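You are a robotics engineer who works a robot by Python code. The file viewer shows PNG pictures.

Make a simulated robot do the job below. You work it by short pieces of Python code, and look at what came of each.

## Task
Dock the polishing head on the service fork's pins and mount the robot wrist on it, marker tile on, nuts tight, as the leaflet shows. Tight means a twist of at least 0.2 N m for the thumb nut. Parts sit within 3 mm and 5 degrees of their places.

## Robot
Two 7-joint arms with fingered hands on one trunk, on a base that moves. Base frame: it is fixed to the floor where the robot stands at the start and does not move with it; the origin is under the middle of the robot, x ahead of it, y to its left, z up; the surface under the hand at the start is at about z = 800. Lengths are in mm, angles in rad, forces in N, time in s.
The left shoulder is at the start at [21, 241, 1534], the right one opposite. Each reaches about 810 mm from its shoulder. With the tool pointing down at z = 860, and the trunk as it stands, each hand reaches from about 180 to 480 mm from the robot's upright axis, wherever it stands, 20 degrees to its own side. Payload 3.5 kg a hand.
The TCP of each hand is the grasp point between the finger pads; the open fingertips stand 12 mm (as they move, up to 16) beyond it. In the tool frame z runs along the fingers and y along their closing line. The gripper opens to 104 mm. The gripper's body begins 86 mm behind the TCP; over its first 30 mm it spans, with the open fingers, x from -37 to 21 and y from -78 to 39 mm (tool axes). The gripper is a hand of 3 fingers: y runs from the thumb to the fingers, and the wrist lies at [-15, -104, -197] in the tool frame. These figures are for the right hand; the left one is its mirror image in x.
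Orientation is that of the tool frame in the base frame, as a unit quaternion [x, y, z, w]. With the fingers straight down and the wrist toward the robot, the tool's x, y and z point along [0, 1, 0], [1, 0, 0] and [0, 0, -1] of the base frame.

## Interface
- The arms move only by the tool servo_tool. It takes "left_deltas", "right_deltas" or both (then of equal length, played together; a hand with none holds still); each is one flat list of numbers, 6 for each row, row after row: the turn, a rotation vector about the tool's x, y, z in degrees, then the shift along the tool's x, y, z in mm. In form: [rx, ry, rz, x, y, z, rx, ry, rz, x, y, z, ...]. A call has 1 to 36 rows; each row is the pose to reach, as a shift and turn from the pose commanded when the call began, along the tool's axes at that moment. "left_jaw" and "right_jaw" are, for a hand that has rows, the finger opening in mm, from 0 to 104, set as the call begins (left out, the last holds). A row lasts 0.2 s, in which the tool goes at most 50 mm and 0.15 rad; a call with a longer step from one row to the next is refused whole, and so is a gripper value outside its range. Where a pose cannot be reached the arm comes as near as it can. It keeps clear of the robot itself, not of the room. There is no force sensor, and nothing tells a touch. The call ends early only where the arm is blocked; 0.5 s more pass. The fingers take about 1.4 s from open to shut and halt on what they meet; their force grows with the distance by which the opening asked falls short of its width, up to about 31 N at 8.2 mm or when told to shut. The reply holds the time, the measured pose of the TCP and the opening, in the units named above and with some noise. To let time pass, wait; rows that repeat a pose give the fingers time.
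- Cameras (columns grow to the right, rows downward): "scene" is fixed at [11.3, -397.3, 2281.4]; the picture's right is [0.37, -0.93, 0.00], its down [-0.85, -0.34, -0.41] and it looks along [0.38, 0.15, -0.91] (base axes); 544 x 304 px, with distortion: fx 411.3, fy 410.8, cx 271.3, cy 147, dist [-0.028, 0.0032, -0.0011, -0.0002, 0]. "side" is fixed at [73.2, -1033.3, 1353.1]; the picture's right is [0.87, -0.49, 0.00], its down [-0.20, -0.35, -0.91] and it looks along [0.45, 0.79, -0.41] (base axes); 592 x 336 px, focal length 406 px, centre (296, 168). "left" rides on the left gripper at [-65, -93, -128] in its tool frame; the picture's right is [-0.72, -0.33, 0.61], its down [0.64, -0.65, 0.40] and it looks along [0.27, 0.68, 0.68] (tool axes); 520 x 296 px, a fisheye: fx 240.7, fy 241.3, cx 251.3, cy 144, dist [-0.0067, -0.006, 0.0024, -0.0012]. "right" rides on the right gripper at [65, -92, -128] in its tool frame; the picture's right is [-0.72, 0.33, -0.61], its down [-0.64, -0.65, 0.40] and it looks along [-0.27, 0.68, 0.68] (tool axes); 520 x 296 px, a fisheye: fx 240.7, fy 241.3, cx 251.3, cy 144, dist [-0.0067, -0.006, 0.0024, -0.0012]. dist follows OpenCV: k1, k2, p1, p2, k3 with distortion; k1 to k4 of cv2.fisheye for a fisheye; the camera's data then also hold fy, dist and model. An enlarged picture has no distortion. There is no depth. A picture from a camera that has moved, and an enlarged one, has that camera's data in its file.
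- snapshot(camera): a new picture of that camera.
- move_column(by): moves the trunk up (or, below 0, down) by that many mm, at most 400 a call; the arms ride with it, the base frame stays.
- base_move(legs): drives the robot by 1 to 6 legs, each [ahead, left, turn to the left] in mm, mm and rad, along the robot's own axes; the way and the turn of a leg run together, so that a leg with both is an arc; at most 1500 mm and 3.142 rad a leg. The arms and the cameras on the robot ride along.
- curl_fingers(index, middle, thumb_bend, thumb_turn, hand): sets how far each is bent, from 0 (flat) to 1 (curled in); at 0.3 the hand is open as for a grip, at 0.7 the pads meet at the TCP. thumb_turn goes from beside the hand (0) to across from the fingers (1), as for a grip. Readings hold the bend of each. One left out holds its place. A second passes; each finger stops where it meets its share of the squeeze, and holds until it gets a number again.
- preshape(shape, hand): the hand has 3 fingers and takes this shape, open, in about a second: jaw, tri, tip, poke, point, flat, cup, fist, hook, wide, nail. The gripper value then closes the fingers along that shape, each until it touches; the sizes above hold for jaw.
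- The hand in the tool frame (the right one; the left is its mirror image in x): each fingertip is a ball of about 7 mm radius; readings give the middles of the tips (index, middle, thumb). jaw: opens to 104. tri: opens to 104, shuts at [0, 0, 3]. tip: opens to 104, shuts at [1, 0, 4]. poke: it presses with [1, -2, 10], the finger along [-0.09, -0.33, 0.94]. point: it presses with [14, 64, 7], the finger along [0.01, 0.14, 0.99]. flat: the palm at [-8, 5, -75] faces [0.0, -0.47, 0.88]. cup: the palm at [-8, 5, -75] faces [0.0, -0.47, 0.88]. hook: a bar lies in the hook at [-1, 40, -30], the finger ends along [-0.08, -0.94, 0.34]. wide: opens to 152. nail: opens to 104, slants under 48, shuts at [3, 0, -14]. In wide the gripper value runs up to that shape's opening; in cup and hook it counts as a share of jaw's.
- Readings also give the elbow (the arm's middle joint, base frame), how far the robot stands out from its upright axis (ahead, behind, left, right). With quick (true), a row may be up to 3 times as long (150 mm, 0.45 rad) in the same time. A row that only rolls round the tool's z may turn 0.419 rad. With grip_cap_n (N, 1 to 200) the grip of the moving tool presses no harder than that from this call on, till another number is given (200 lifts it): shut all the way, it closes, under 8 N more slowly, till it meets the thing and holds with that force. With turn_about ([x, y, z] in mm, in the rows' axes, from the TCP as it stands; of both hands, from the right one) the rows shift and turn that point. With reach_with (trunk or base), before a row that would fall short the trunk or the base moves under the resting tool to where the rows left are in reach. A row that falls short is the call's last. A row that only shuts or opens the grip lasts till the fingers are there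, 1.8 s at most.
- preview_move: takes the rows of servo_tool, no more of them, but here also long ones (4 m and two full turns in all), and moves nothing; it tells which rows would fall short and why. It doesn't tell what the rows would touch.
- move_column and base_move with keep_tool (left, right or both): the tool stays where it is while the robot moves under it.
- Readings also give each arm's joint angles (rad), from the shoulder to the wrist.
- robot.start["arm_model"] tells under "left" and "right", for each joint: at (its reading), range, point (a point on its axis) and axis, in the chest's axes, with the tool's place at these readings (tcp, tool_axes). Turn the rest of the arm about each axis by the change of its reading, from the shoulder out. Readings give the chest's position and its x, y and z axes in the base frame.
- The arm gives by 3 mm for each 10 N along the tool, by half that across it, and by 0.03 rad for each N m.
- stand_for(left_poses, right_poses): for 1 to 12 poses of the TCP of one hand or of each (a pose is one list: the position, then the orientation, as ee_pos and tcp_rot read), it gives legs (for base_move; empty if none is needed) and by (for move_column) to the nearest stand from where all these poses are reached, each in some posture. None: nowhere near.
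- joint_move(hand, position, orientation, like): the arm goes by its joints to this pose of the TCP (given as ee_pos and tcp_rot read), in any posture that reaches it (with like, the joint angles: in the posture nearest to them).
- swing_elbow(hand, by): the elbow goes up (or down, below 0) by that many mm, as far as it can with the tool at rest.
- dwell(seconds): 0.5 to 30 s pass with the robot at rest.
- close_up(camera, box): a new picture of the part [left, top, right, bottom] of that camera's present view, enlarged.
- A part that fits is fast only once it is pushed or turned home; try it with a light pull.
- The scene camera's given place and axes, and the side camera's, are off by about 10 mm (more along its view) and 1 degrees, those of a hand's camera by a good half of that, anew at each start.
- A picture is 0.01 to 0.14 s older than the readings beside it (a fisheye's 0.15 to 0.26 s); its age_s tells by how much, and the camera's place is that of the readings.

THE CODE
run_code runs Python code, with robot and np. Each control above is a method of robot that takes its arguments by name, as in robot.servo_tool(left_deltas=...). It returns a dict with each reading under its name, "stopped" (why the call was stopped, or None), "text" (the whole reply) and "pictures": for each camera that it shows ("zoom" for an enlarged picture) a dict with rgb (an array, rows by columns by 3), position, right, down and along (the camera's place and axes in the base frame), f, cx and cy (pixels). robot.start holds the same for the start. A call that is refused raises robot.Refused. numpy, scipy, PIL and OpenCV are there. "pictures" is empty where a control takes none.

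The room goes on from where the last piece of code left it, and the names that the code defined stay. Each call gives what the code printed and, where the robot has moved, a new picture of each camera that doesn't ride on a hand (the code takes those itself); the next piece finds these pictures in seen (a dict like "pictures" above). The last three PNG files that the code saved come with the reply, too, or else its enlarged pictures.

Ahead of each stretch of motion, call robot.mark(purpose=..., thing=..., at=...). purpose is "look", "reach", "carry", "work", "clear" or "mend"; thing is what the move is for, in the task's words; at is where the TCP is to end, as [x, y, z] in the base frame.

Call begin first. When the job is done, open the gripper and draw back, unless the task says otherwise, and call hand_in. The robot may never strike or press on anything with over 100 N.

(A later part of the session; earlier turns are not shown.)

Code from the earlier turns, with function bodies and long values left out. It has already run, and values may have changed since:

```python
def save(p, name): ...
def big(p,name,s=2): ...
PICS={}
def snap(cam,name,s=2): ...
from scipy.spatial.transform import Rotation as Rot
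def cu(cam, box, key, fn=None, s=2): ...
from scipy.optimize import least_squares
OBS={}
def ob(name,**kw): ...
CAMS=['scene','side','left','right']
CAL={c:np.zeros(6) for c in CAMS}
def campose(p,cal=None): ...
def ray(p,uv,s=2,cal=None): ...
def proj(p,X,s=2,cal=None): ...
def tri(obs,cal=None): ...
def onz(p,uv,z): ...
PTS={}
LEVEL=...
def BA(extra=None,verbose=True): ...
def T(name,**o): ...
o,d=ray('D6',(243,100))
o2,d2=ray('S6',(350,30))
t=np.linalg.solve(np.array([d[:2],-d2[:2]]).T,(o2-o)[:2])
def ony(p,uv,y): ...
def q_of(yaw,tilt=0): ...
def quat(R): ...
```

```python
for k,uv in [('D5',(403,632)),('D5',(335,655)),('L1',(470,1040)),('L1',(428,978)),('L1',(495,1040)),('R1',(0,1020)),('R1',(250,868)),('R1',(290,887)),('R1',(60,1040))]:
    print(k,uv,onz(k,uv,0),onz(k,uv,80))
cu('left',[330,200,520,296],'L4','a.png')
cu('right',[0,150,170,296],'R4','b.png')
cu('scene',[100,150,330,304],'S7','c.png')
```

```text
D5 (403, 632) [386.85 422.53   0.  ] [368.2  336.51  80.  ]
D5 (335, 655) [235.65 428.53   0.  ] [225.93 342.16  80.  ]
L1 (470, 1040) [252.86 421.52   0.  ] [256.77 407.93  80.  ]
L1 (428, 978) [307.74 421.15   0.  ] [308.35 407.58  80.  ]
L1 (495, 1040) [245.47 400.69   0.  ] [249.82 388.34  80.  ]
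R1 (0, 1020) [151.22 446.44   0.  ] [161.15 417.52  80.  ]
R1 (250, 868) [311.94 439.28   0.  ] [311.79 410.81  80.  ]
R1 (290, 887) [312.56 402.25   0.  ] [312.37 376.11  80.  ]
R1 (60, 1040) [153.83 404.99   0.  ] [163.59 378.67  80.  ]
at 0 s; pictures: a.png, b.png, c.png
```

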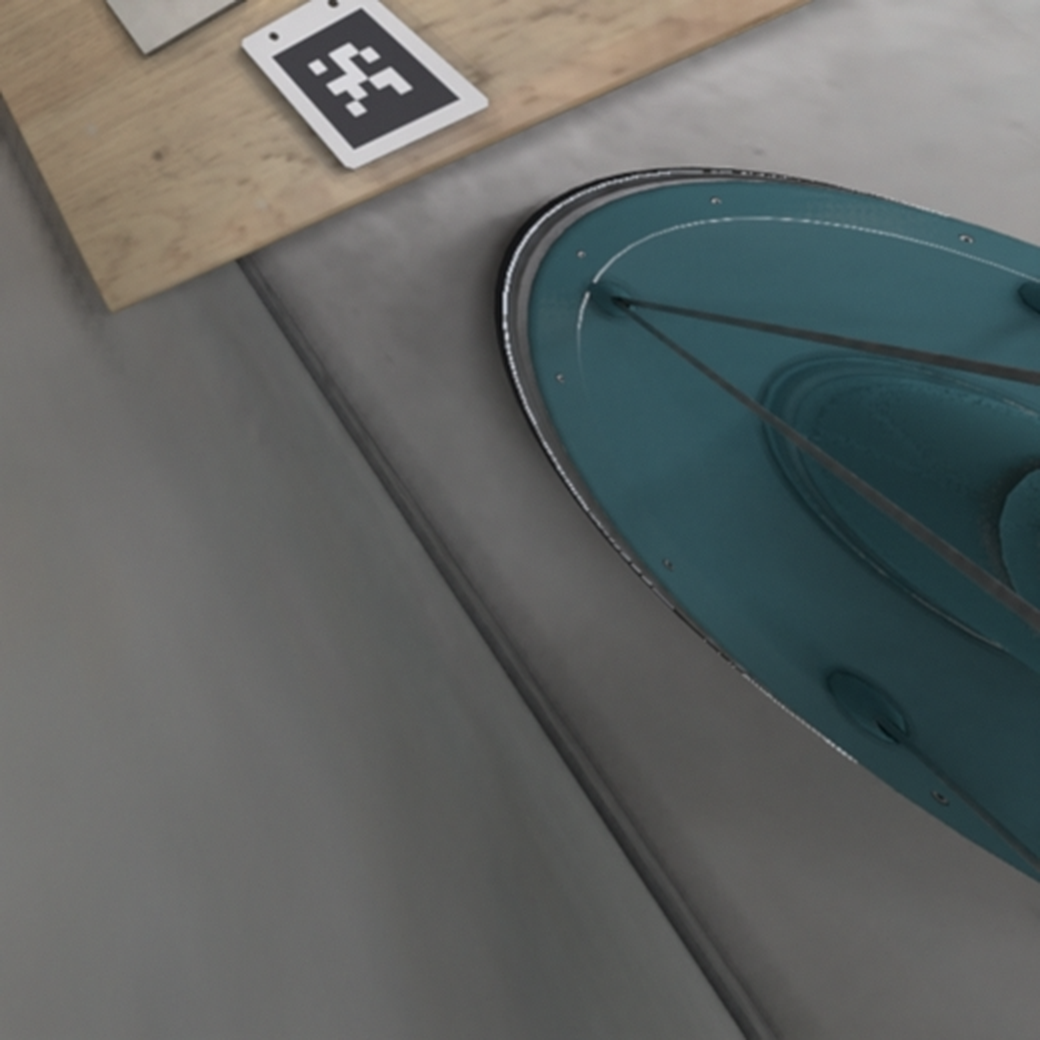

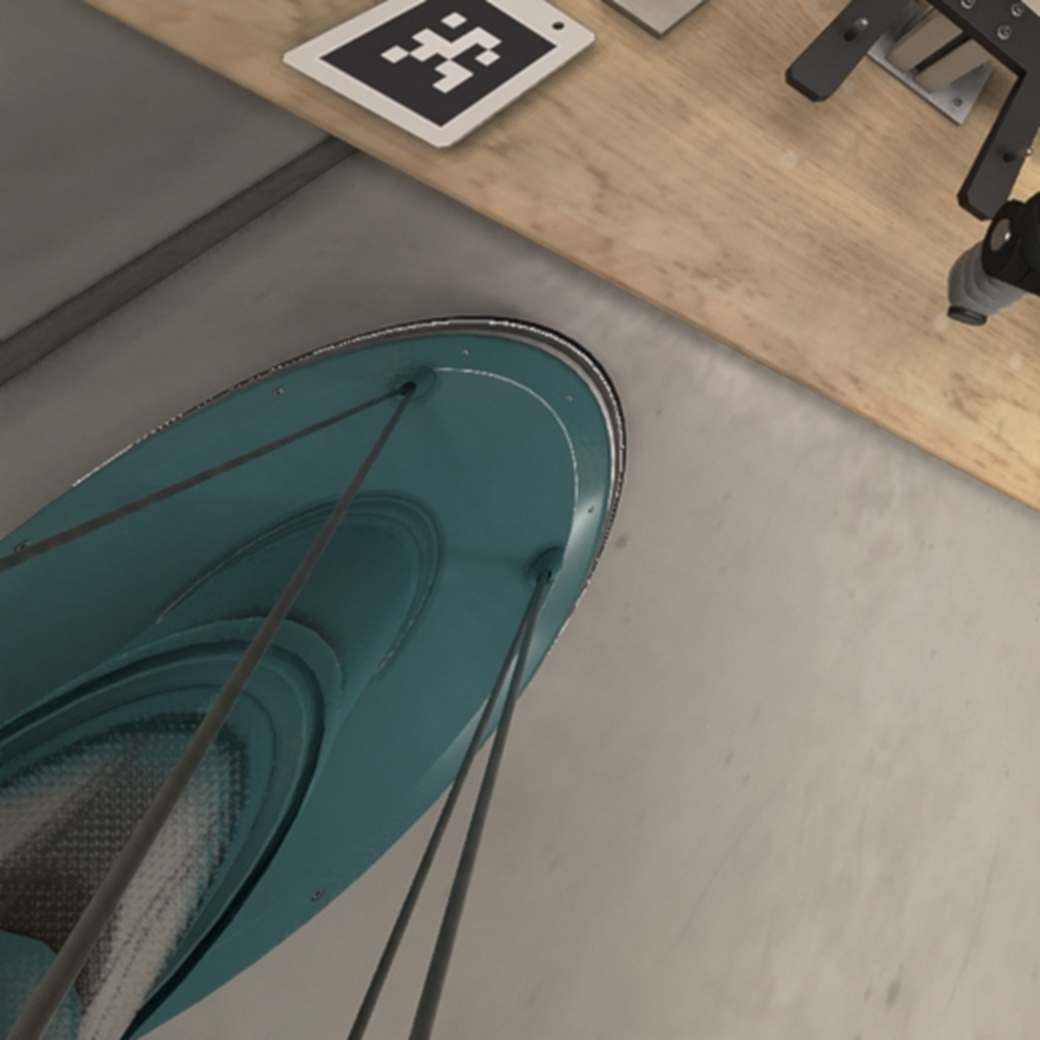

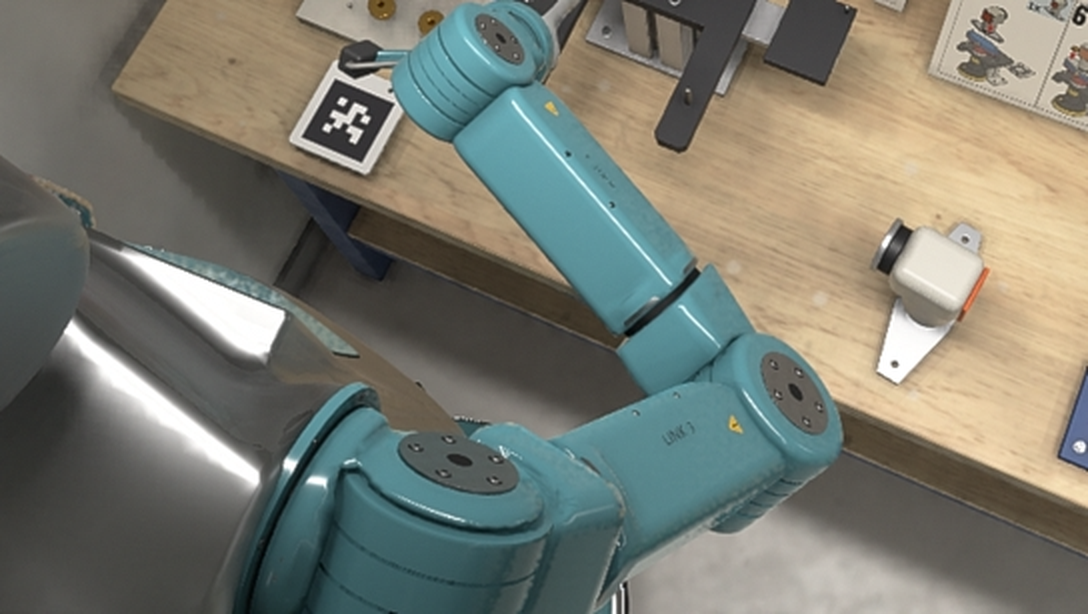

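```python
def plane(k,a,b):
    o,d=ray(k,a); _,e=ray(k,b); n=np.cross(d,e); return n/np.linalg.norm(n),o
def hitplane(k,uv,pl):
    o,d=ray(k,uv); return o+d*((pl[1]-o)@pl[0])/(d@pl[0])
pl=plane('S7',(350,232),(1088,552))
for uv in [(405,575),(445,670)]: print('shelf',hitplane('D5',uv,pl))
print('leg foot',onz('S7',(365,277),0),onz('S7',(392,262),0),onz('D5',(410,665),0))
for uv in [(113,92),(560,292),(1088,515)]: print('edge',onz('S7',uv,809))
print('handle',hitplane('D5',(418,495),(np.array([0,1.,0]),np.array([0,100,0]))),hitplane('D5',(430,515),(np.array([0,1.,0]),np.array([0,0,0]))))
AM=robot.start['arm_model']
def fk(h,q):
    m=AM[h]; R=np.eye(3); t=np.zeros(3); pts=[]; axs=[]
    for i in range(7):
        p=np.array(m['point'][i],float); a=np.array(m['axis'][i],float); a/=np.linalg.norm(a)
        pts.append(R@p+t); axs.append(R@a)
        Ri=Rot.from_rotvec(a*(q[i]-m['at'][i])).as_matrix()
        t=R@(p-Ri@p)+t; R=R@Ri
    Rt=np.array(m['tool_axes'],float).T; u,_,vt=np.linalg.svd(Rt); Rt=u@vt
    return R@np.array(m['tcp'])+t, R@Rt, np.array(pts), np.array(axs)
def Rz(a): return Rot.from_rotvec([0,0,a]).as_matrix()
def ik(h,P,R,stand,q0,elb=None,w=0.05):
    C=np.array([stand[0],stand[1],1533.6+stand[3]]); Rc=Rz(stand[2])
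    Pc=Rc.T@(np.array(P,float)-C); Rr=Rc.T@R
    rg=np.array(AM[h]['range']); q0=np.clip(q0,rg[:,0]+.06,rg[:,1]-.06)
    def f(q):
        p,r,pts,_=fk(h,q)
        return np.concatenate([(p-Pc),Rot.from_matrix(r@Rr.T).as_rotvec()*200,(q-q0)*w*10])
    s=least_squares(f,q0,bounds=(rg[:,0]+.05,rg[:,1]-.05))
    p,r,pts,_=fk(h,s.x)
    return s.x, np.linalg.norm(s.fun[:6]), pts@Rc.T+C
def H(deg,tilt=0): return q_of(np.radians(deg),np.radians(tilt))
for stand in [(90,0,np.radians(-45),-275),(90,20,np.radians(-60),-250),(80,60,np.radians(-75),-250)]:
    print('stand',stand)
    q=np.array(AM['left']['at'])
    for P,hd in [((700,200,1080),10),((796,235,990),10),((796,235,930),10),((796,235,960),10),((700,235,1020),0),((600,200,1040),-30),((520,130,1040),-70),((430,80,1040),-110),((350,0,1010),-150),((340,-92,1000),-181.5),((464,-95,1000),-181.5),((464,-95,966),-181.5)]:
        q,e,pts=ik('left',P,H(hd),stand,q)
        print(P,hd,q,round(e,1),'elbow',pts[3].round(),'wrist',pts[5].round())
```

```text
shelf [378.66 301.51 253.99]
shelf [392.76 127.5  147.35]
leg foot [373.81 325.89   0.  ] [407.61 300.22   0.  ] [370.7  319.78   0.  ]
edge [316.46 379.39 809.  ]
edge [ 297.28 -102.68  809.  ]
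edge [ 287.49 -612.35  809.  ]
handle [369.21 100.   571.69] [358.24   0.   598.56]
stand (90, 0, np.float64(-0.7853981633974483), -275)
(700, 200, 1080) 10 [-0.13  0.88  0.79  2.17  0.57 -1.96  0.69] 0.0 elbow [ 446.  331. 1082.] wrist [ 594.  197. 1277.]
(796, 235, 990) 10 [-0.09  0.87  0.65  1.69  0.48 -1.5   0.54] 0.0 elbow [ 450.  322. 1076.] wrist [ 690.  232. 1187.]
(796, 235, 930) 10 [-0.12  0.79  0.6   1.61  0.42 -1.35  0.54] 0.0 elbow [ 433.  316. 1056.] wrist [ 690.  232. 1127.]
(796, 235, 960) 10 [-0.11  0.83  0.62  1.66  0.45 -1.43  0.54] 0.0 elbow [ 441.  319. 1066.] wrist [ 690.  232. 1157.]
(700, 235, 1020) 0 [-0.32  0.71  0.95  2.11  0.63 -1.69  0.4 ] 0.0 elbow [ 391.  344. 1051.] wrist [ 595.  250. 1217.]
(600, 200, 1040) -30 [-0.44  0.57  1.17  2.39  1.04 -1.77  0.04] 0.0 elbow [ 341.  352. 1037.] wrist [ 517.  265. 1237.]
(520, 130, 1040) -70 [-0.41  0.58  1.07  2.46  1.44 -1.83 -0.31] 6.6 elbow [ 348.  347. 1035.] wrist [ 508.  237. 1236.]
(430, 80, 1040) -110 [-0.25  0.64  0.76  2.46  1.74 -1.96 -0.57] 27.4 elbow [ 387.  321. 1031.] wrist [ 520.  174. 1228.]
(350, 0, 1010) -150 [ 0.14  0.61 -0.07  2.46  1.62 -1.96 -0.71] 21.7 elbow [ 440.  231. 1016.] wrist [ 474.   21. 1198.]
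(340, -92, 1000) -181.5 [ 0.59  0.47 -0.62  2.17  1.6  -1.96 -0.98] 0.0 elbow [ 482.  119. 1041.] wrist [ 444. -110. 1197.]
(464, -95, 1000) -181.5 [ 0.76  0.67 -0.64  1.81  1.72 -1.96 -1.36] 0.0 elbow [ 529.  145. 1095.] wrist [ 568. -113. 1197.]
(464, -95, 966) -181.5 [ 0.71  0.67 -0.67  1.78  1.65 -1.91 -1.44] 0.0 elbow [ 522.  152. 1085.] wrist [ 568. -113. 1163.]
stand (90, 20, np.float64(-1.0471975511965976), -250)
(700, 200, 1080) 10 [-0.42  0.61  1.28  2.28  0.53 -1.96  0.54] 0.0 elbow [ 435.  296. 1069.] wrist [ 594.  197. 1277.]
(796, 235, 990) 10 [-0.38  0.63  1.15  1.79  0.43 -1.5   0.4 ] 0.0 elbow [ 444.  287. 1068.] wrist [ 690.  232. 1187.]
(796, 235, 930) 10 [-0.37  0.55  1.07  1.7   0.38 -1.33  0.39] 0.0 elbow [ 425.  278. 1051.] wrist [ 690.  232. 1127.]
(796, 235, 960) 10 [-0.38  0.59  1.11  1.75  0.41 -1.42  0.4 ] 0.0 elbow [ 434.  283. 1059.] wrist [ 690.  232. 1157.]
(700, 235, 1020) 0 [-0.55  0.43  1.34  2.18  0.64 -1.64  0.29] 0.0 elbow [ 375.  312. 1057.] wrist [ 595.  250. 1217.]
(600, 200, 1040) -30 [-0.66  0.25  1.51  2.43  1.1  -1.68 -0.09] 0.0 elbow [ 311.  324. 1057.] wrist [ 517.  265. 1237.]
(520, 130, 1040) -70 [-0.61  0.26  1.44  2.46  1.5  -1.84 -0.52] 15.6 elbow [ 319.  315. 1049.] wrist [ 518.  245. 1233.]
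(430, 80, 1040) -110 [-0.59  0.36  1.17  2.46  1.77 -1.96 -0.81] 42.6 elbow [ 349.  313. 1051.] wrist [ 538.  187. 1215.]
(350, 0, 1010) -150 [-0.24  0.53  0.3   2.46  1.58 -1.96 -0.86] 45.5 elbow [ 431.  233. 1029.] wrist [ 502.    8. 1179.]
(340, -92, 1000) -181.5 [ 0.27  0.56 -0.33  2.33  1.5  -1.96 -0.96] 0.0 elbow [ 488.  117. 1040.] wrist [ 444. -110. 1197.]
(464, -95, 1000) -181.5 [ 0.34  0.8  -0.21  2.    1.65 -1.96 -1.32] 0.0 elbow [ 540.  144. 1089.] wrist [ 568. -113. 1197.]
(464, -95, 966) -181.5 [ 0.28  0.79 -0.24  1.96  1.58 -1.9  -1.41] 0.0 elbow [ 532.  152. 1082.] wrist [ 568. -113. 1163.]
stand (80, 60, np.float64(-1.3089969389957472), -250)
(700, 200, 1080) 10 [-0.56  0.45  1.62  2.29  0.55 -1.96  0.47] 0.0 elbow [ 432.  278. 1064.] wrist [ 594.  197. 1277.]
(796, 235, 990) 10 [-0.53  0.48  1.49  1.8   0.44 -1.51  0.33] 0.0 elbow [ 443.  267. 1062.] wrist [ 690.  232. 1187.]
(796, 235, 930) 10 [-0.49  0.4   1.41  1.71  0.39 -1.34  0.31] 0.0 elbow [ 424.  257. 1045.] wrist [ 690.  232. 1127.]
(796, 235, 960) 10 [-0.51  0.43  1.45  1.76  0.41 -1.43  0.32] 0.0 elbow [ 433.  262. 1053.] wrist [ 690.  232. 1157.]
(700, 235, 1020) 0 [-0.64  0.25  1.63  2.17  0.68 -1.63  0.22] 0.0 elbow [ 372.  295. 1055.] wrist [ 595.  250. 1217.]
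(600, 200, 1040) -30 [-0.71  0.04  1.78  2.41  1.16 -1.68 -0.16] 0.0 elbow [ 305.  306. 1059.] wrist [ 517.  265. 1237.]
(520, 130, 1040) -70 [-0.66  0.04  1.73  2.46  1.54 -1.87 -0.58] 13.6 elbow [ 309.  295. 1050.] wrist [ 515.  245. 1233.]
(430, 80, 1040) -110 [-0.72  0.12  1.47  2.46  1.82 -1.96 -0.9 ] 44.0 elbow [ 331.  307. 1060.] wrist [ 537.  195. 1213.]
(350, 0, 1010) -150 [-0.46  0.42  0.65  2.46  1.62 -1.96 -0.92] 56.1 elbow [ 426.  234. 1033.] wrist [ 516.    7. 1169.]
(340, -92, 1000) -181.5 [ 0.02  0.6   0.01  2.41  1.5  -1.96 -0.93] 0.0 elbow [ 492.  114. 1036.] wrist [ 444. -110. 1197.]
(464, -95, 1000) -181.5 [-0.04  0.84  0.24  2.09  1.67 -1.96 -1.3 ] 0.0 elbow [ 544.  143. 1086.] wrist [ 568. -113. 1197.]
(464, -95, 966) -181.5 [-0.09  0.81  0.21  2.05  1.58 -1.91 -1.39] 0.0 elbow [ 535.  152. 1078.] wrist [ 568. -113. 1163.]
at 0 s; pictures: none, as the robot has not moved
```

```python
def ik2(h,P,R,stand,q0,w=0.3):
    C=np.array([stand[0],stand[1],1533.6+stand[3]]); Rc=Rz(stand[2])
    Pc=Rc.T@(np.array(P,float)-C); Rr=Rc.T@R
    rg=np.array(AM[h]['range']); q0=np.clip(q0,rg[:,0]+.03,rg[:,1]-.03)
    def f(q):
        p,r,pts,_=fk(h,q)
        m=np.minimum(q-rg[:,0],rg[:,1]-q)
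        return np.concatenate([(p-Pc),Rot.from_matrix(r@Rr.T).as_rotvec()*200,(q-q0)*w,np.maximum(0,0.45-m)*4])
    s=least_squares(f,q0,bounds=(rg[:,0]+.01,rg[:,1]-.01),max_nfev=40)
    p,r,pts,_=fk(h,s.x)
    return s.x, np.linalg.norm(s.fun[:6]), pts@Rc.T+C, np.min(np.minimum(s.x-rg[:,0],rg[:,1]-s.x))
seq=[((700,200,1010),10),((796,235,980),10),((796,235,930),10),((760,230,1000),5),((660,190,1100),-25),((570,90,1125),-70),((480,0,1125),-120),((400,-70,1125),-160),((360,-92,1100),-181.5),((360,-92,1003),-181.5),((464,-95,1003),-181.5),((464,-95,966),-181.5),((464,-95,1050),-181.5),((420,20,1050),-90),((368,145,900),-1.5),((368,145,835),-1.5),((555,-242,1060),-1.5),((555,-242,958),-1.5),((550,160,860),-1.5),((464,-95,1050),-1.5),((639,158,840),-1.5),((464,-95,1080),-1.5),((413,-422,930),-9.6),((413,-400,1150),-30),((464,-95,1190),-91.5),((464,-95,1140),-91.5)]
import time
for stand in [(90,-130,np.radians(-25),-180),(80,-100,np.radians(-25),-150)]:
    print('stand',stand); t=time.time()
    q=np.array(AM['left']['at'])
    for P,hd in seq:
        q,e,pts,m=ik2('left',P,H(hd),stand,q)
        print(P,hd,q,round(e,1),'margin',round(m,2),'elbow',pts[3].round(),'wrist',pts[5].round())
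    print(time.time()-t)
```

```text
stand (90, -130, np.float64(-0.4363323129985824), -180)
(700, 200, 1010) 10 [ 0.1   0.6   0.41  1.69  0.35 -1.38  0.3 ] 0.0 margin 0.63 elbow [ 331.  221. 1115.] wrist [ 594.  197. 1207.]
(796, 235, 980) 10 [ 0.5   0.66  0.27  1.02  0.35 -1.08  0.09] 0.0 margin 0.93 elbow [ 414.  194. 1161.] wrist [ 690.  232. 1177.]
(796, 235, 930) 10 [ 0.52  0.62  0.26  0.84  0.34 -0.91  0.05] 0.0 margin 0.81 elbow [ 416.  184. 1158.] wrist [ 690.  232. 1127.]
(760, 230, 1000) 5 [ 0.32  0.67  0.35  1.3   0.44 -1.21  0.06] 0.0 margin 0.8 elbow [ 381.  215. 1144.] wrist [ 655.  236. 1197.]
(660, 190, 1100) -25 [ 0.04  0.79  0.59  1.81  0.93 -1.56 -0.21] 0.0 margin 0.45 elbow [ 333.  270. 1153.] wrist [ 572.  248. 1297.]
(570, 90, 1125) -70 [-0.09  0.97  0.47  2.02  1.48 -1.56 -0.54] 0.0 margin 0.45 elbow [ 328.  307. 1192.] wrist [ 548.  193. 1322.]
(480, 0, 1125) -120 [ 0.32  1.13 -0.18  2.11  1.83 -1.56 -0.97] 0.0 margin 0.4 elbow [ 386.  296. 1236.] wrist [ 545.   83. 1322.]
(400, -70, 1125) -160 [ 1.02  0.98 -1.03  2.17  1.97 -1.57 -1.2 ] 0.0 margin 0.34 elbow [ 462.  223. 1267.] wrist [ 503.  -48. 1322.]
(360, -92, 1100) -181.5 [ 1.19  0.8  -1.34  2.17  1.96 -1.56 -1.38] 0.0 margin 0.34 elbow [ 488.  168. 1274.] wrist [ 464. -110. 1297.]
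(360, -92, 1003) -181.5 [ 1.02  0.78 -1.46  2.04  1.74 -1.45 -1.53] 0.0 margin 0.47 elbow [ 474.  168. 1234.] wrist [ 464. -110. 1200.]
(464, -95, 1003) -181.5 [ 1.16  0.74 -1.5   1.66  1.88 -1.56 -1.85] 0.0 margin 0.45 elbow [ 489.  149. 1258.] wrist [ 568. -113. 1200.]
(464, -95, 966) -181.5 [ 1.1   0.7  -1.53  1.58  1.83 -1.51 -1.91] 0.0 margin 0.5 elbow [ 485.  142. 1243.] wrist [ 568. -113. 1163.]
(464, -95, 1050) -181.5 [ 1.32  0.77 -1.58  1.73  2.   -1.56 -1.81] 0.0 margin 0.45 elbow [ 498.  154. 1295.] wrist [ 568. -113. 1247.]
(420, 20, 1050) -90 [ 1.26  1.71 -1.76  2.44  1.54 -0.63 -0.55] 0.0 margin 0.07 elbow [ 325.  360. 1352.] wrist [ 435.  125. 1247.]
(368, 145, 900) -1.5 [ 0.55  1.45 -2.09  2.36  2.57  1.26 -0.83] 0.0 margin 0.15 elbow [ 352.  340. 1295.] wrist [ 264.  163. 1097.]
(368, 145, 835) -1.5 [ 0.11  1.29 -1.65  2.11  2.55  1.19 -0.81] 0.0 margin 0.31 elbow [ 338.  331. 1243.] wrist [ 264.  163. 1032.]
(555, -242, 1060) -1.5 [ 0.39 -0.25 -0.38  1.83  2.6   1.78 -2.56] 0.0 margin 0.15 elbow [ 298.  -54. 1096.] wrist [ 451. -224. 1257.]
(555, -242, 958) -1.5 [ 0.27 -0.16 -0.42  1.65  2.64  1.51 -2.38] 0.0 margin 0.22 elbow [ 278.  -19. 1075.] wrist [ 451. -224. 1155.]
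(550, 160, 860) -1.5 [ 1.33  1.29 -2.56  1.86  2.85  0.76 -0.73] 6.7 margin 0.01 elbow [ 413.  299. 1307.] wrist [ 441.  184. 1053.]
(464, -95, 1050) -1.5 [-0.06 -0.06 -0.34  2.49  2.63  1.88 -2.72] 0.1 margin 0.03 elbow [ 206.   51. 1052.] wrist [ 360.  -77. 1247.]
(639, 158, 840) -1.5 [ 0.03  0.04  0.47  1.52  2.85  0.89 -2.99] 59.2 margin 0.01 elbow [ 252.   87. 1054.] wrist [ 530.   98. 1024.]
(464, -95, 1080) -1.5 [ 0.04 -0.14 -0.33  2.5   2.56  2.   -2.83] 5.7 margin 0.01 elbow [ 224.   18. 1057.] wrist [ 365.  -84. 1277.]
(413, -422, 930) -9.6 [ 0.55 -0.39 -1.04  1.05  2.81  1.51 -1.79] 0.1 margin 0.01 elbow [ 291. -111. 1132.] wrist [ 313. -390. 1127.]
(413, -400, 1150) -30 [ 0.64 -0.39 -0.83  1.74  2.85  1.94 -2.46] 13.2 margin 0.01 elbow [ 313. -117. 1148.] wrist [ 321. -324. 1337.]
(464, -95, 1190) -91.5 [ 0.42  0.25 -0.96  2.5   2.85  2.   -2.99] 205.3 margin 0.01 elbow [ 357.   70. 1089.] wrist [ 301. -127. 1280.]
(464, -95, 1140) -91.5 [ 0.28  0.41 -0.98  2.5   2.85  1.78 -2.99] 187.9 margin 0.01 elbow [ 338.  130. 1084.] wrist [ 302. -104. 1234.]
4.503842115402222
stand (80, -100, np.float64(-0.4363323129985824), -150)
(700, 200, 1010) 10 [ 0.14  0.54  0.32  1.62  0.27 -1.31  0.34] 0.0 margin 0.7 elbow [ 326.  231. 1137.] wrist [ 594.  197. 1207.]
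(796, 235, 980) 10 [ 0.55  0.59  0.21  0.91  0.29 -0.98  0.13] 0.0 margin 0.88 elbow [ 412.  202. 1189.] wrist [ 690.  232. 1177.]
(796, 235, 930) 10 [ 0.61  0.57  0.19  0.67  0.28 -0.78  0.08] 0.0 margin 0.63 elbow [ 422.  190. 1194.] wrist [ 690.  232. 1127.]
(760, 230, 1000) 5 [ 0.36  0.61  0.28  1.23  0.38 -1.13  0.1 ] 0.0 margin 0.88 elbow [ 377.  226. 1167.] wrist [ 655.  236. 1197.]
(660, 190, 1100) -25 [ 0.08  0.72  0.48  1.8   0.84 -1.5  -0.19] 0.0 margin 0.51 elbow [ 326.  281. 1168.] wrist [ 572.  248. 1297.]
(570, 90, 1125) -70 [ 0.02  0.86  0.32  1.99  1.34 -1.56 -0.54] 0.0 margin 0.45 elbow [ 328.  309. 1195.] wrist [ 548.  193. 1322.]
(480, 0, 1125) -120 [ 0.4   1.01 -0.31  2.05  1.71 -1.56 -0.96] 0.0 margin 0.44 elbow [ 387.  298. 1239.] wrist [ 545.   83. 1322.]
(400, -70, 1125) -160 [ 0.97  0.86 -1.06  2.06  1.87 -1.57 -1.22] 0.0 margin 0.44 elbow [ 458.  224. 1274.] wrist [ 503.  -48. 1322.]
(360, -92, 1100) -181.5 [ 1.13  0.7  -1.35  2.04  1.88 -1.56 -1.42] 0.0 margin 0.45 elbow [ 479.  169. 1284.] wrist [ 464. -110. 1297.]
(360, -92, 1003) -181.5 [ 0.98  0.66 -1.47  1.88  1.7  -1.45 -1.59] 0.0 margin 0.56 elbow [ 463.  167. 1244.] wrist [ 464. -110. 1200.]
(464, -95, 1003) -181.5 [ 1.11  0.61 -1.49  1.48  1.83 -1.56 -1.91] 0.0 margin 0.45 elbow [ 478.  143. 1268.] wrist [ 568. -113. 1200.]
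(464, -95, 966) -181.5 [ 1.06  0.57 -1.51  1.39  1.79 -1.51 -1.98] 0.0 margin 0.49 elbow [ 472.  134. 1253.] wrist [ 568. -113. 1163.]
(464, -95, 1050) -181.5 [ 1.25  0.65 -1.55  1.57  1.94 -1.56 -1.85] 0.0 margin 0.45 elbow [ 489.  150. 1303.] wrist [ 568. -113. 1247.]
(420, 20, 1050) -90 [ 1.08  1.53 -1.66  2.37  1.35 -0.57 -0.37] 0.0 margin 0.14 elbow [ 357.  367. 1362.] wrist [ 435.  125. 1247.]
(368, 145, 900) -1.5 [ 0.29  1.31 -1.76  2.27  2.65  1.28 -0.91] 0.0 margin 0.21 elbow [ 343.  357. 1283.] wrist [ 264.  163. 1097.]
(368, 145, 835) -1.5 [-0.12  1.15 -1.31  2.01  2.59  1.13 -0.97] 0.1 margin 0.27 elbow [ 302.  353. 1234.] wrist [ 264.  163. 1032.]
(555, -242, 1060) -1.5 [ 0.43 -0.24 -0.42  1.65  2.63  1.68 -2.43] 0.0 margin 0.16 elbow [ 296.  -28. 1131.] wrist [ 451. -224. 1257.]
(555, -242, 958) -1.5 [ 0.34 -0.19 -0.44  1.43  2.63  1.39 -2.28] 0.0 margin 0.21 elbow [ 281.   -5. 1115.] wrist [ 451. -224. 1155.]
(550, 160, 860) -1.5 [ 1.25  1.1  -2.56  1.75  2.85  0.8  -0.58] 9.5 margin 0.01 elbow [ 433.  289. 1314.] wrist [ 440.  189. 1053.]
(464, -95, 1050) -1.5 [-0.04 -0.03 -0.4   2.34  2.64  1.79 -2.58] 0.1 margin 0.18 elbow [ 205.   86. 1082.] wrist [ 360.  -77. 1247.]
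(639, 158, 840) -1.5 [ 0.09  0.03  0.47  1.37  2.85  0.79 -2.99] 47.8 margin 0.01 elbow [ 257.  106. 1086.] wrist [ 530.  113. 1027.]
(464, -95, 1080) -1.5 [ 0.01 -0.11 -0.38  2.39  2.58  1.87 -2.7 ] 0.1 margin 0.13 elbow [ 207.   58. 1085.] wrist [ 360.  -77. 1277.]
(413, -422, 930) -9.6 [ 0.59 -0.39 -1.1   0.9   2.85  1.32 -1.7 ] 20.2 margin 0.01 elbow [ 287.  -84. 1168.] wrist [ 312. -360. 1126.]
(413, -400, 1150) -30 [ 0.63 -0.39 -0.85  1.6   2.85  1.78 -2.4 ] 18.3 margin 0.01 elbow [ 301.  -87. 1176.] wrist [ 319. -318. 1334.]
(464, -95, 1190) -91.5 [ 0.37  0.29 -0.97  2.5   2.85  1.91 -2.99] 185.8 margin 0.01 elbow [ 338.  114. 1114.] wrist [ 288.  -93. 1296.]
(464, -95, 1140) -91.5 [ 0.13  0.57 -0.93  2.5   2.85  1.42 -2.99] 168.6 margin 0.01 elbow [ 307.  217. 1121.] wrist [ 297.  -42. 1228.]
3.7897789478302
at 0 s; pictures: none, as the robot has not moved
```

```python
from scipy.spatial.transform import Slerp
from scipy.ndimage import gaussian_filter1d
ST=dict(robot.start)
def upd(r,show=True):
    for k,v in r.items():
        if k not in('pictures',): ST[k]=v
    if show:
        print('t',r.get('time_s'),'stopped',r.get('stopped'))
        for h in('left','right'):
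            if h+'_ee_pos' in r:
                R=Rot.from_quat(r[h+'_tcp_rot']).as_matrix()
                print(h,np.array(r[h+'_ee_pos']),'hd %.2f'%np.degrees(np.arctan2(R[1,1],R[0,1])),'z',np.round(R[:,2]*1000)/10,'w',r[h+'_gripper_width'],'q',np.array(r[h+'_joint angles']),'elb',np.array(r[h+'_elbow']).round())
    return r
def pose(h): return np.array(ST[h+'_ee_pos'],float),Rot.from_quat(ST[h+'_tcp_rot']).as_matrix()
def stand():
    c=ST['chest position']; a=ST['chest axes'][0]
    return (c[0],c[1],np.arctan2(a[1],a[0]),c[2]-1533.6)
def plan(h,wps,v=35,w=0.11,smooth=0.0,n=None,start=None,ease=True):
    P0,R0=start if start else pose(h)
    Ps=[P0]+[np.array(p,float) for p,_ in wps]; Rs=[R0]+[r for _,r in wps]
    seg=[max(np.linalg.norm(Ps[i+1]-Ps[i])/v,Rot.from_matrix(Rs[i].T@Rs[i+1]).magnitude()/w,1e-3) for i in range(len(wps))]
    s=np.concatenate([[0],np.cumsum(seg)]); L=s[-1]
    u=np.linspace(0,L,400); PP=np.stack([np.interp(u,s,np.array(Ps)[:,k]) for k in range(3)],1)
    if smooth>0:
        sg=smooth/L*400; m=min(int(4*sg)+1,398)
        E=np.concatenate([2*PP[0]-PP[m:0:-1],PP,2*PP[-1]-PP[-2:-m-2:-1]]); PP=gaussian_filter1d(E,sg,axis=0)[m:-m]
    if n is None: n=int(np.ceil(L))+(2 if ease and L>1.5 else 0)
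    n=max(n,1); sp=np.ones(n)
    if ease and n>=4: sp[0]=sp[-1]=1/3; sp[1]=sp[-2]=2/3
    elif ease and n==3: sp[0]=sp[-1]=.6
    t=np.minimum(np.cumsum(sp)/sp.sum()*L,L)
    RR=Slerp(s,Rot.from_matrix(np.array(Rs)))(t).as_matrix()
    return [(np.array([np.interp(ti,u,PP[:,k]) for k in range(3)]),Ri) for ti,Ri in zip(t,RR)]
def rows(h,poses,start=None):
    P0,R0=start if start else pose(h); out=[]
    for P,R in poses: out+=list(np.degrees(Rot.from_matrix(R0.T@R).as_rotvec()))+list(R0.T@(P-P0))
    return [float(round(x,3)) for x in out]
def run(left=None,right=None,show=True,**kw):
    a={}
    if left is not None and right is not None:
        n=max(len(left),len(right)); left=left+[left[-1]]*(n-len(left)); right=right+[right[-1]]*(n-len(right))
    if left is not None: a['left_deltas']=rows('left',left)
    if right is not None: a['right_deltas']=rows('right',right)
    r=robot.servo_tool(**a,**kw)
    return upd(r,show)
def prev(h,poses):
    r=robot.preview_move(**{h+'_deltas':rows(h,poses)}); print(r['text']); return r
robot.mark(purpose='reach',thing='polishing head',at=[796,235,935])
r=upd(robot.base_move(legs=[[110,-111,np.radians(-25)]]))
print(r['text'])
```

```text
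t 2.1 stopped None
left [ 561.9  -66.5 1208.6] hd -25.07 z [  -0.1    0.2 -100. ] w 103.8 q [ 0.1   0.36 -0.08  2.21  0.26 -1.62  0.27] elb [ 302.  148. 1254.]
right [ 412.9 -372.7 1143.9] hd -24.91 z [  -0.1    0.2 -100. ] w 103.9 q [ 0.48  0.4  -1.01  1.98  0.06 -1.55  1.05] elb [  90. -499. 1285.]
time_s: 2.1
left_ee_pos: [561.9, -66.5, 1208.6]
left_tcp_rot: [0.844, 0.537, 0.0, -0.001]
left_gripper_width: 103.8
left_shape: jaw
left_bend: [0.3, 0.3, 0.3, 0.97]
left_fingertips: [[-5.8, 58.4, 2.8], [11.2, 58.9, 3.3], [0.1, -58.6, 1.8]]
left_joint angles: [0.103, 0.361, -0.077, 2.213, 0.264, -1.616, 0.272]
left_elbow: [302.2, 147.6, 1254.2]
right_ee_pos: [412.9, -372.7, 1143.9]
right_tcp_rot: [0.843, 0.538, 0.0, -0.001]
right_gripper_width: 103.9
right_shape: jaw
right_bend: [0.3, 0.3, 0.3, 0.97]
right_fingertips: [[6.3, 58.2, 2.6], [-11.3, 59.2, 4.5], [-1.0, -58.9, 2.6]]
right_joint angles: [0.476, 0.4, -1.007, 1.979, 0.059, -1.552, 1.054]
right_elbow: [89.7, -499.3, 1284.6]
trunk travel left (down, up): [-628.0, 126.0]
robot x, y, heading: [83.3, -130.0, -0.437]
stands out: [484.0, 240.0, 408.0, 405.0]
chest position: [84.3, -132.8, 1534.1]
chest axes: [[0.9059, -0.4234, -0.0038], [0.4234, 0.9059, 0.0005], [0.0032, -0.0021, 1.0]]
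at 2 s; pictures: scene, side
```

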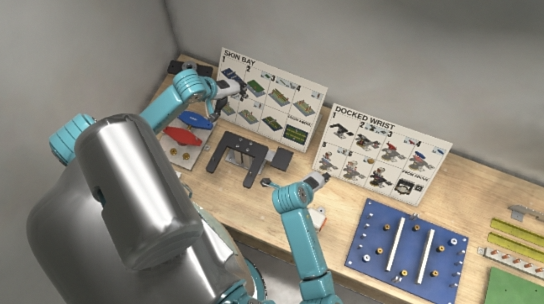

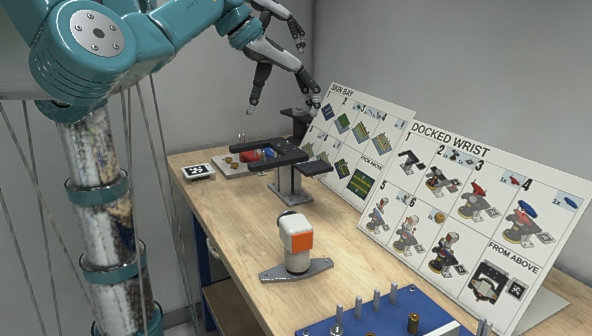

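```python
SIZE={'scene':(544,304),'side':(592,336),'left':(520,296),'right':(520,296)}
def rawproj(p,X):
    o,R=campose(p); c=(np.atleast_2d(np.asarray(X,float))-o)@R
    if p['cam'] in('left','right'):
        r=np.hypot(c[:,0],c[:,1]); th=np.arctan2(r,c[:,2]); k=p['dist']
        td=th*(1+k[0]*th**2+k[1]*th**4+k[2]*th**6+k[3]*th**8)
        return np.stack([p['f']*td*c[:,0]/r+p['cx'],p['fy']*td*c[:,1]/r+p['cy']],1)
    x=c[:,:2]/c[:,2:]; 
    if 'dist' in p: r2=(x**2).sum(1,keepdims=True); x=x*(1+p['dist'][0]*r2+p['dist'][1]*r2**2)
    return x*p['f']+np.array([p['cx'],p['cy']])
def look(cam,X,key,fn=None,pad=12,minw=60,s=2):
    p=dict(robot.snapshot(camera=cam)['pictures'][cam]); p['cam']=cam
    X=[PTS[x] if isinstance(x,str) else x for x in X]
    uv=rawproj(p,X); lo=uv.min(0)-pad; hi=uv.max(0)+pad; c=(lo+hi)/2; hw=np.maximum((hi-lo)/2,minw/2*np.array([1,1 if cam in('left','right') else .56]))
    W,Hh=SIZE[cam]
    box=[int(max(0,c[0]-hw[0])),int(max(0,c[1]-hw[1])),int(min(W,c[0]+hw[0])),int(min(Hh,c[1]+hw[1]))]
    q,_=cu(cam,box,key,fn,s)
    if cam in('left','right'): q['tool']=pose(cam)
    return q
def pred(key,names=None):
    p=PICS[key]; Hh,W=p['rgb'].shape[:2]; o={}
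    for n in names or PTS:
        uv=proj(key,PTS[n])
        if 0<uv[0]<2*W and 0<uv[1]<2*Hh: o[n]=tuple(int(round(x)) for x in uv)
    print(key,'f',p['f'],o)
snap('left','a.png'); snap('right','b.png')
look('scene',['fpLt','fpRt','tpR','s1','shNR'],'S8','c.png'); pred('S8')
```

```text
S8 f 2169.0 {'fpLt': (137, 332), 'fpLb': (148, 369), 'fpRt': (537, 494), 'fpRb': (539, 527), 'fiL': (286, 208), 'fiR': (582, 325), 's1': (429, 135), 's2': (536, 177), 's3': (394, 203), 's4': (502, 245), 'tpL': (843, 228), 'tpR': (964, 276), 'shNL': (739, 408), 'shNR': (904, 475), 'shFR': (989, 278)}
at 2 s; pictures: a.png, b.png, c.png
```

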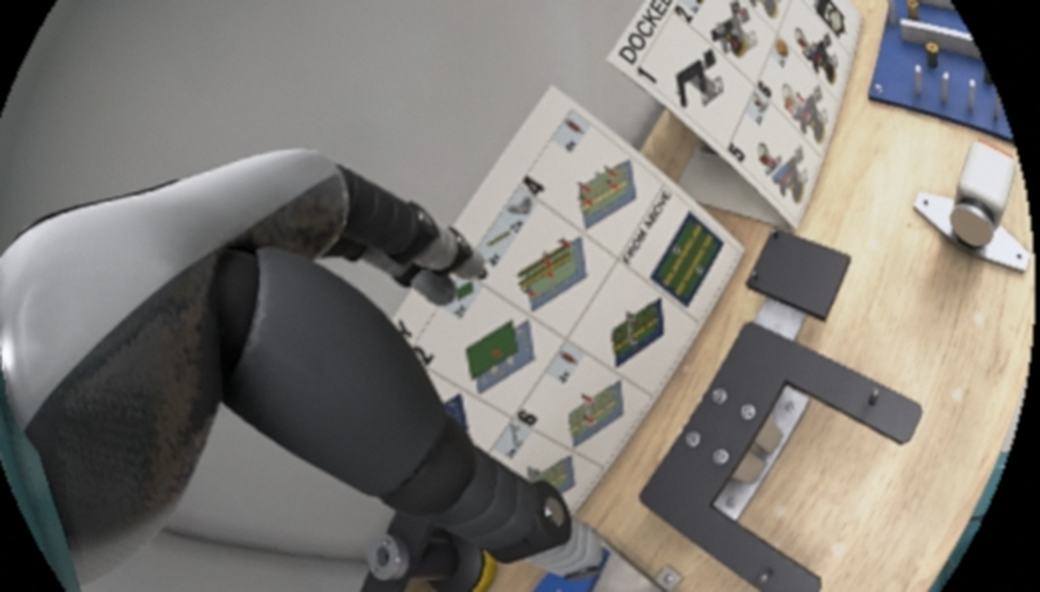

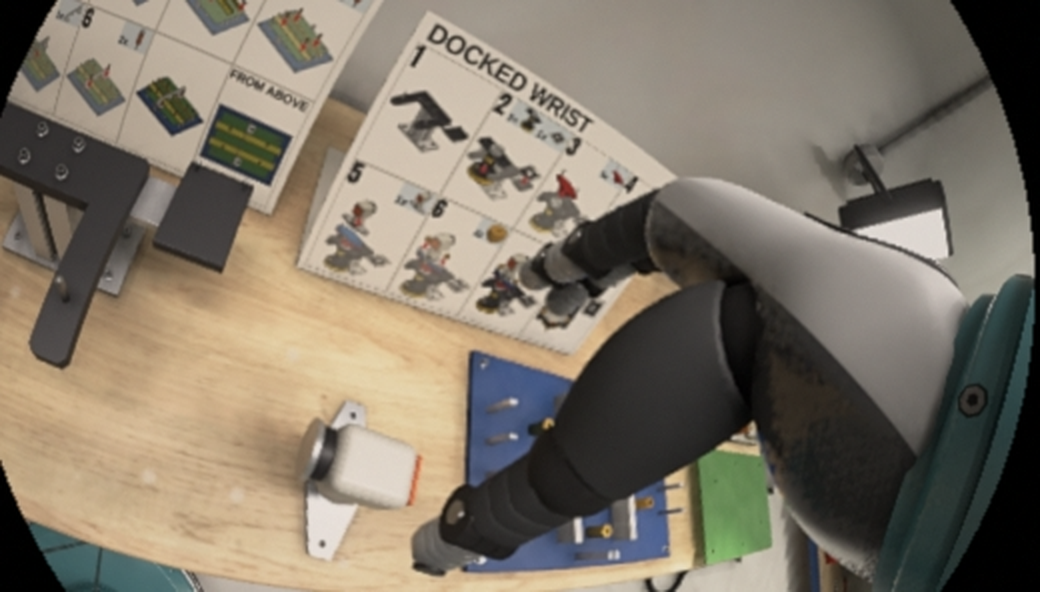

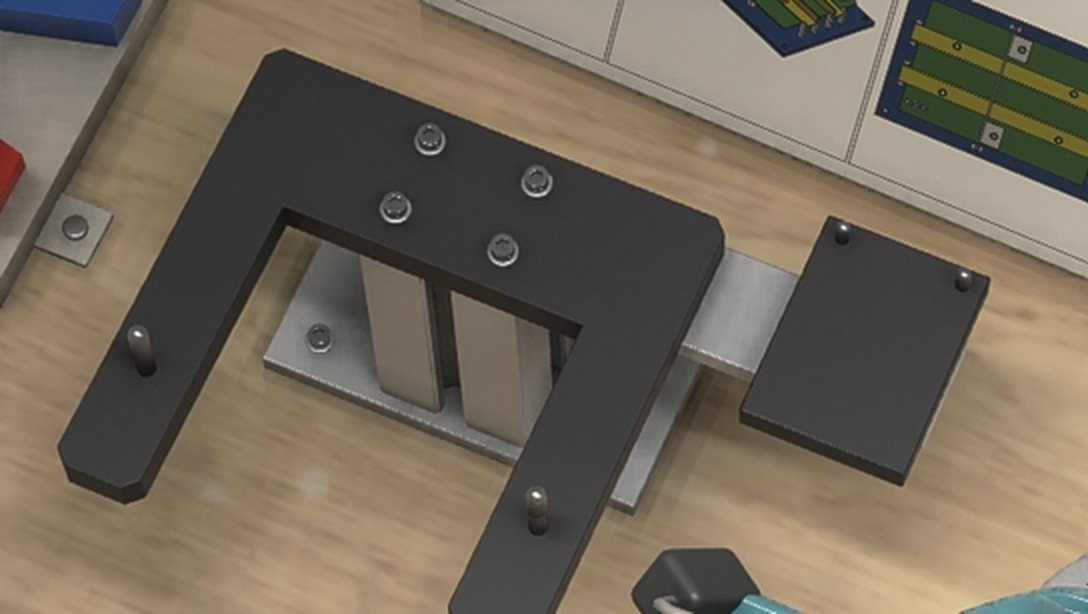

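```python
ob('fpLt',S8=(137,331)); ob('fpLb',S8=(147,368)); ob('fiL',S8=(284,207))
look('left',['fpLt','fpRt','tpR','s1','shNR'],'L5','a.png',pad=6); pred('L5')
look('right',['fpRt','tpR','s1','shNR'],'R5','b.png',pad=8); pred('R5')
look('right',['wN','wF',[413,-422,950],[413,-460,950]],'R6','c.png'); pred('R6')
```

```text
L5 f 428.5 {'rRt': (69, 886), 'rRb': (103, 871), 'fpLt': (403, 843), 'fpLb': (417, 829), 'fpRt': (664, 410), 'fpRb': (655, 430), 'fiL': (223, 610), 'fiR': (377, 356), 's1': (165, 458), 's2': (217, 373), 's3': (231, 503), 's4': (287, 413), 'tpL': (292, 137), 'tpR': (346, 49), 'shNL': (477, 231), 'shNR': (560, 96), 'shFR': (342, 44)}
R5 f 433.2 {'fpRt': (339, 770), 'fpRb': (378, 821), 'fiR': (470, 581), 's1': (150, 317), 's2': (380, 404), 's3': (52, 383), 's4': (307, 470), 'tpL': (854, 524), 'tpR': (992, 580), 'shNL': (729, 686), 'shNR': (943, 752), 'shFR': (1012, 590)}
R6 f 1057.3 {'wN': (232, 856), 'wF': (471, 132)}
at 2 s; pictures: a.png, b.png, c.png
```

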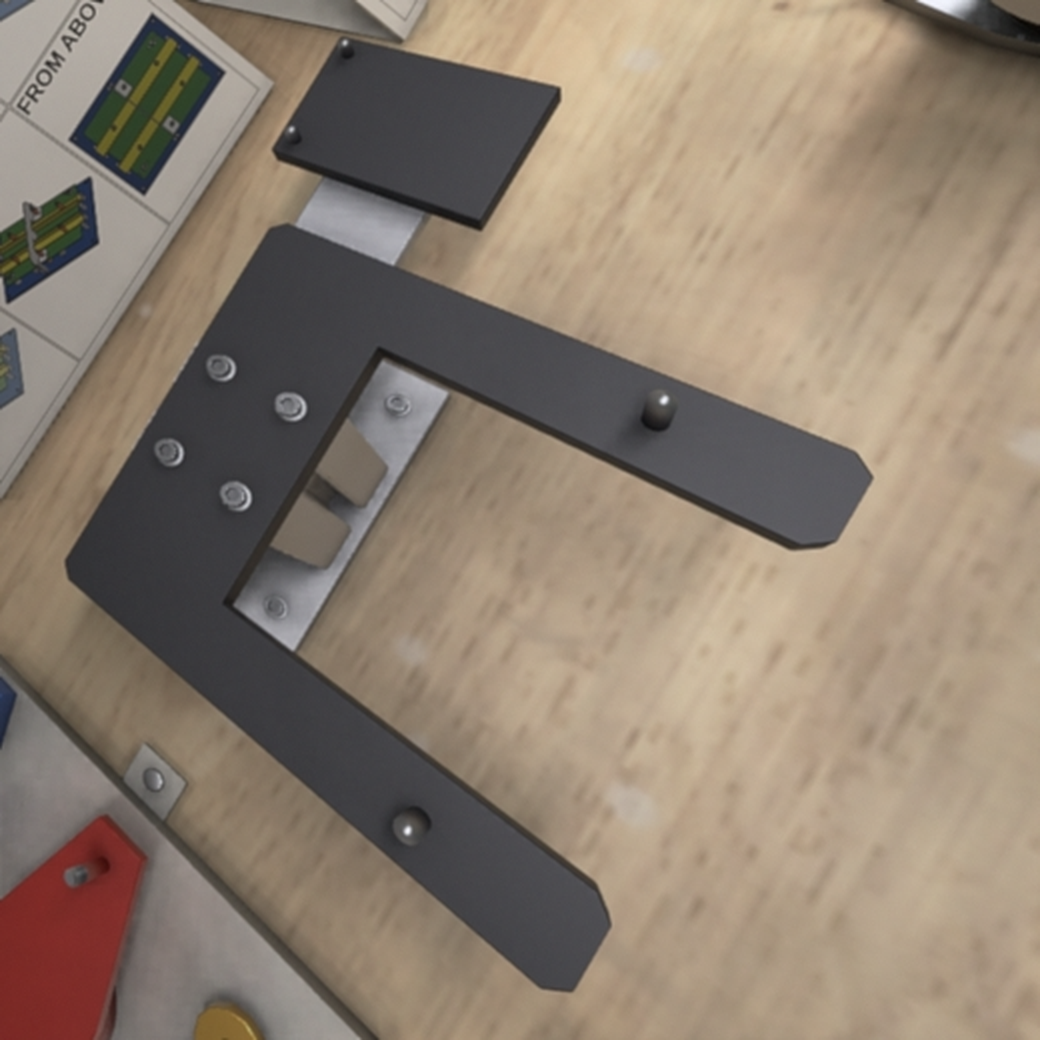

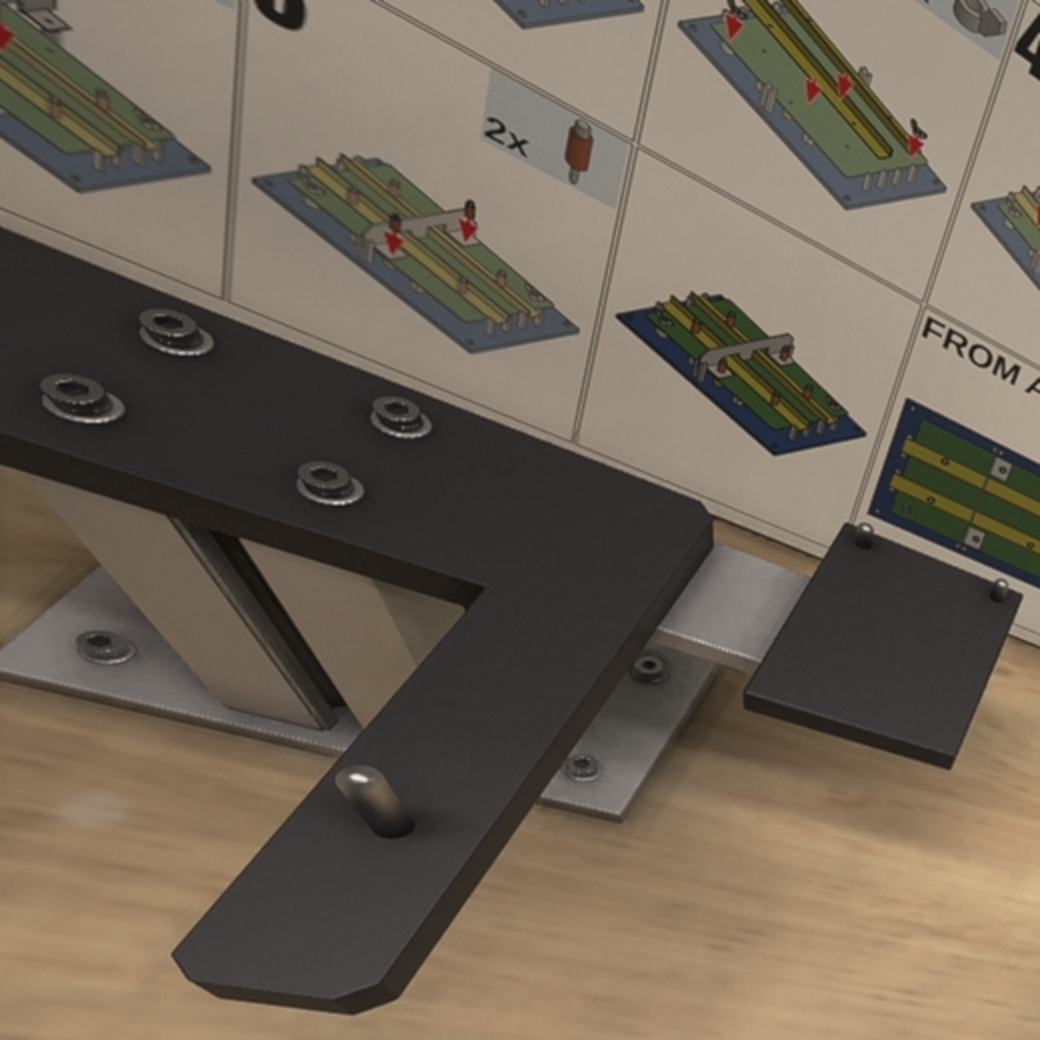

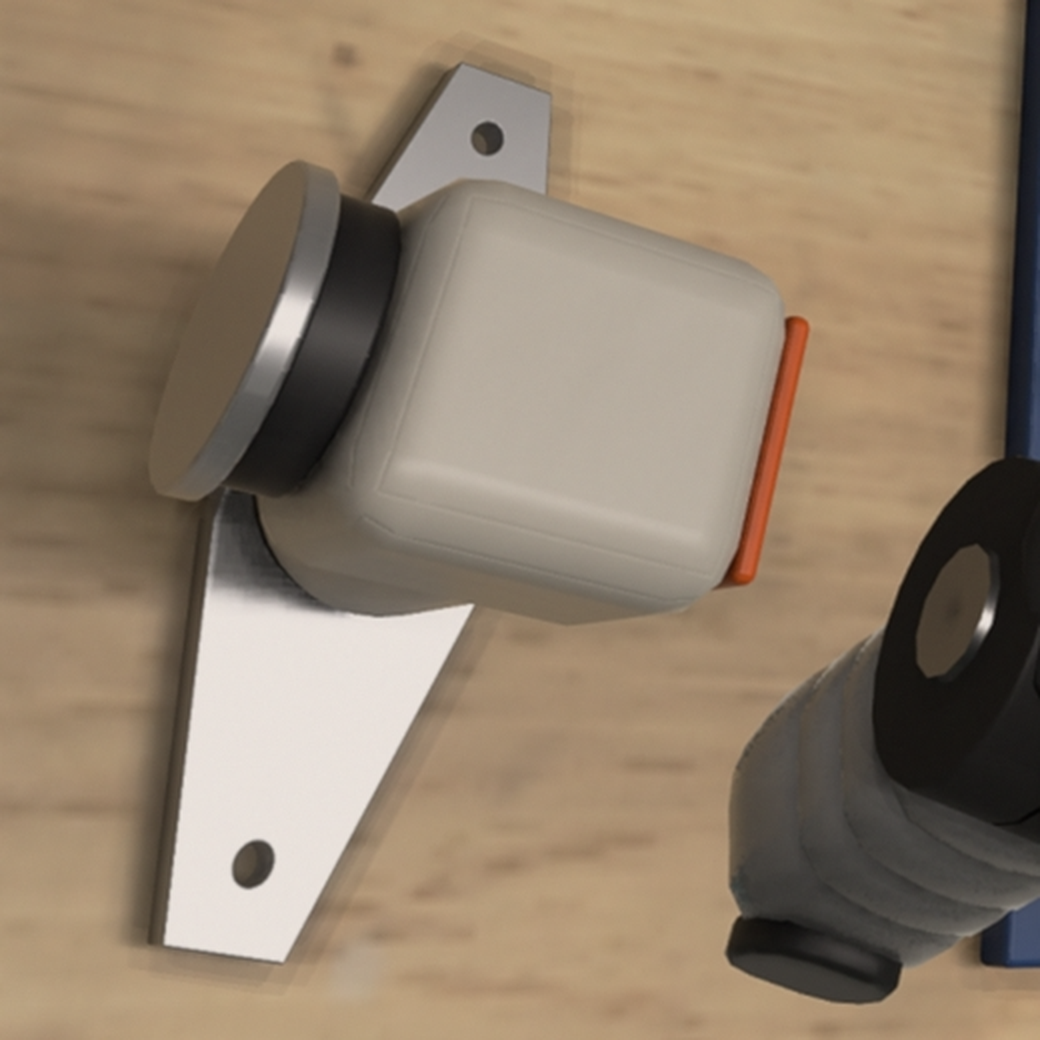

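```python
look('left',['wN','wF',[413,-422,950],[413,-460,950]],'L6','a.png',pad=4); pred('L6')
look('left',['hring','hhR'],'L7','b.png',pad=10); pred('L7')
look('right',[[520,-420,830],[620,-420,830],[620,-600,900]],'R7','c.png')
```

```text
L6 f 249.7 {'tpR': (289, 1008), 'shNR': (413, 1035), 'shFR': (286, 1004), 'wN': (927, 1018), 'wF': (593, 950)}
L7 f 1429.3 {'hhR': (692, 281), 'hring': (439, 679), 'hpL': (352, 808), 'hpR': (464, 559)}
at 2 s; pictures: a.png, b.png, c.png
```

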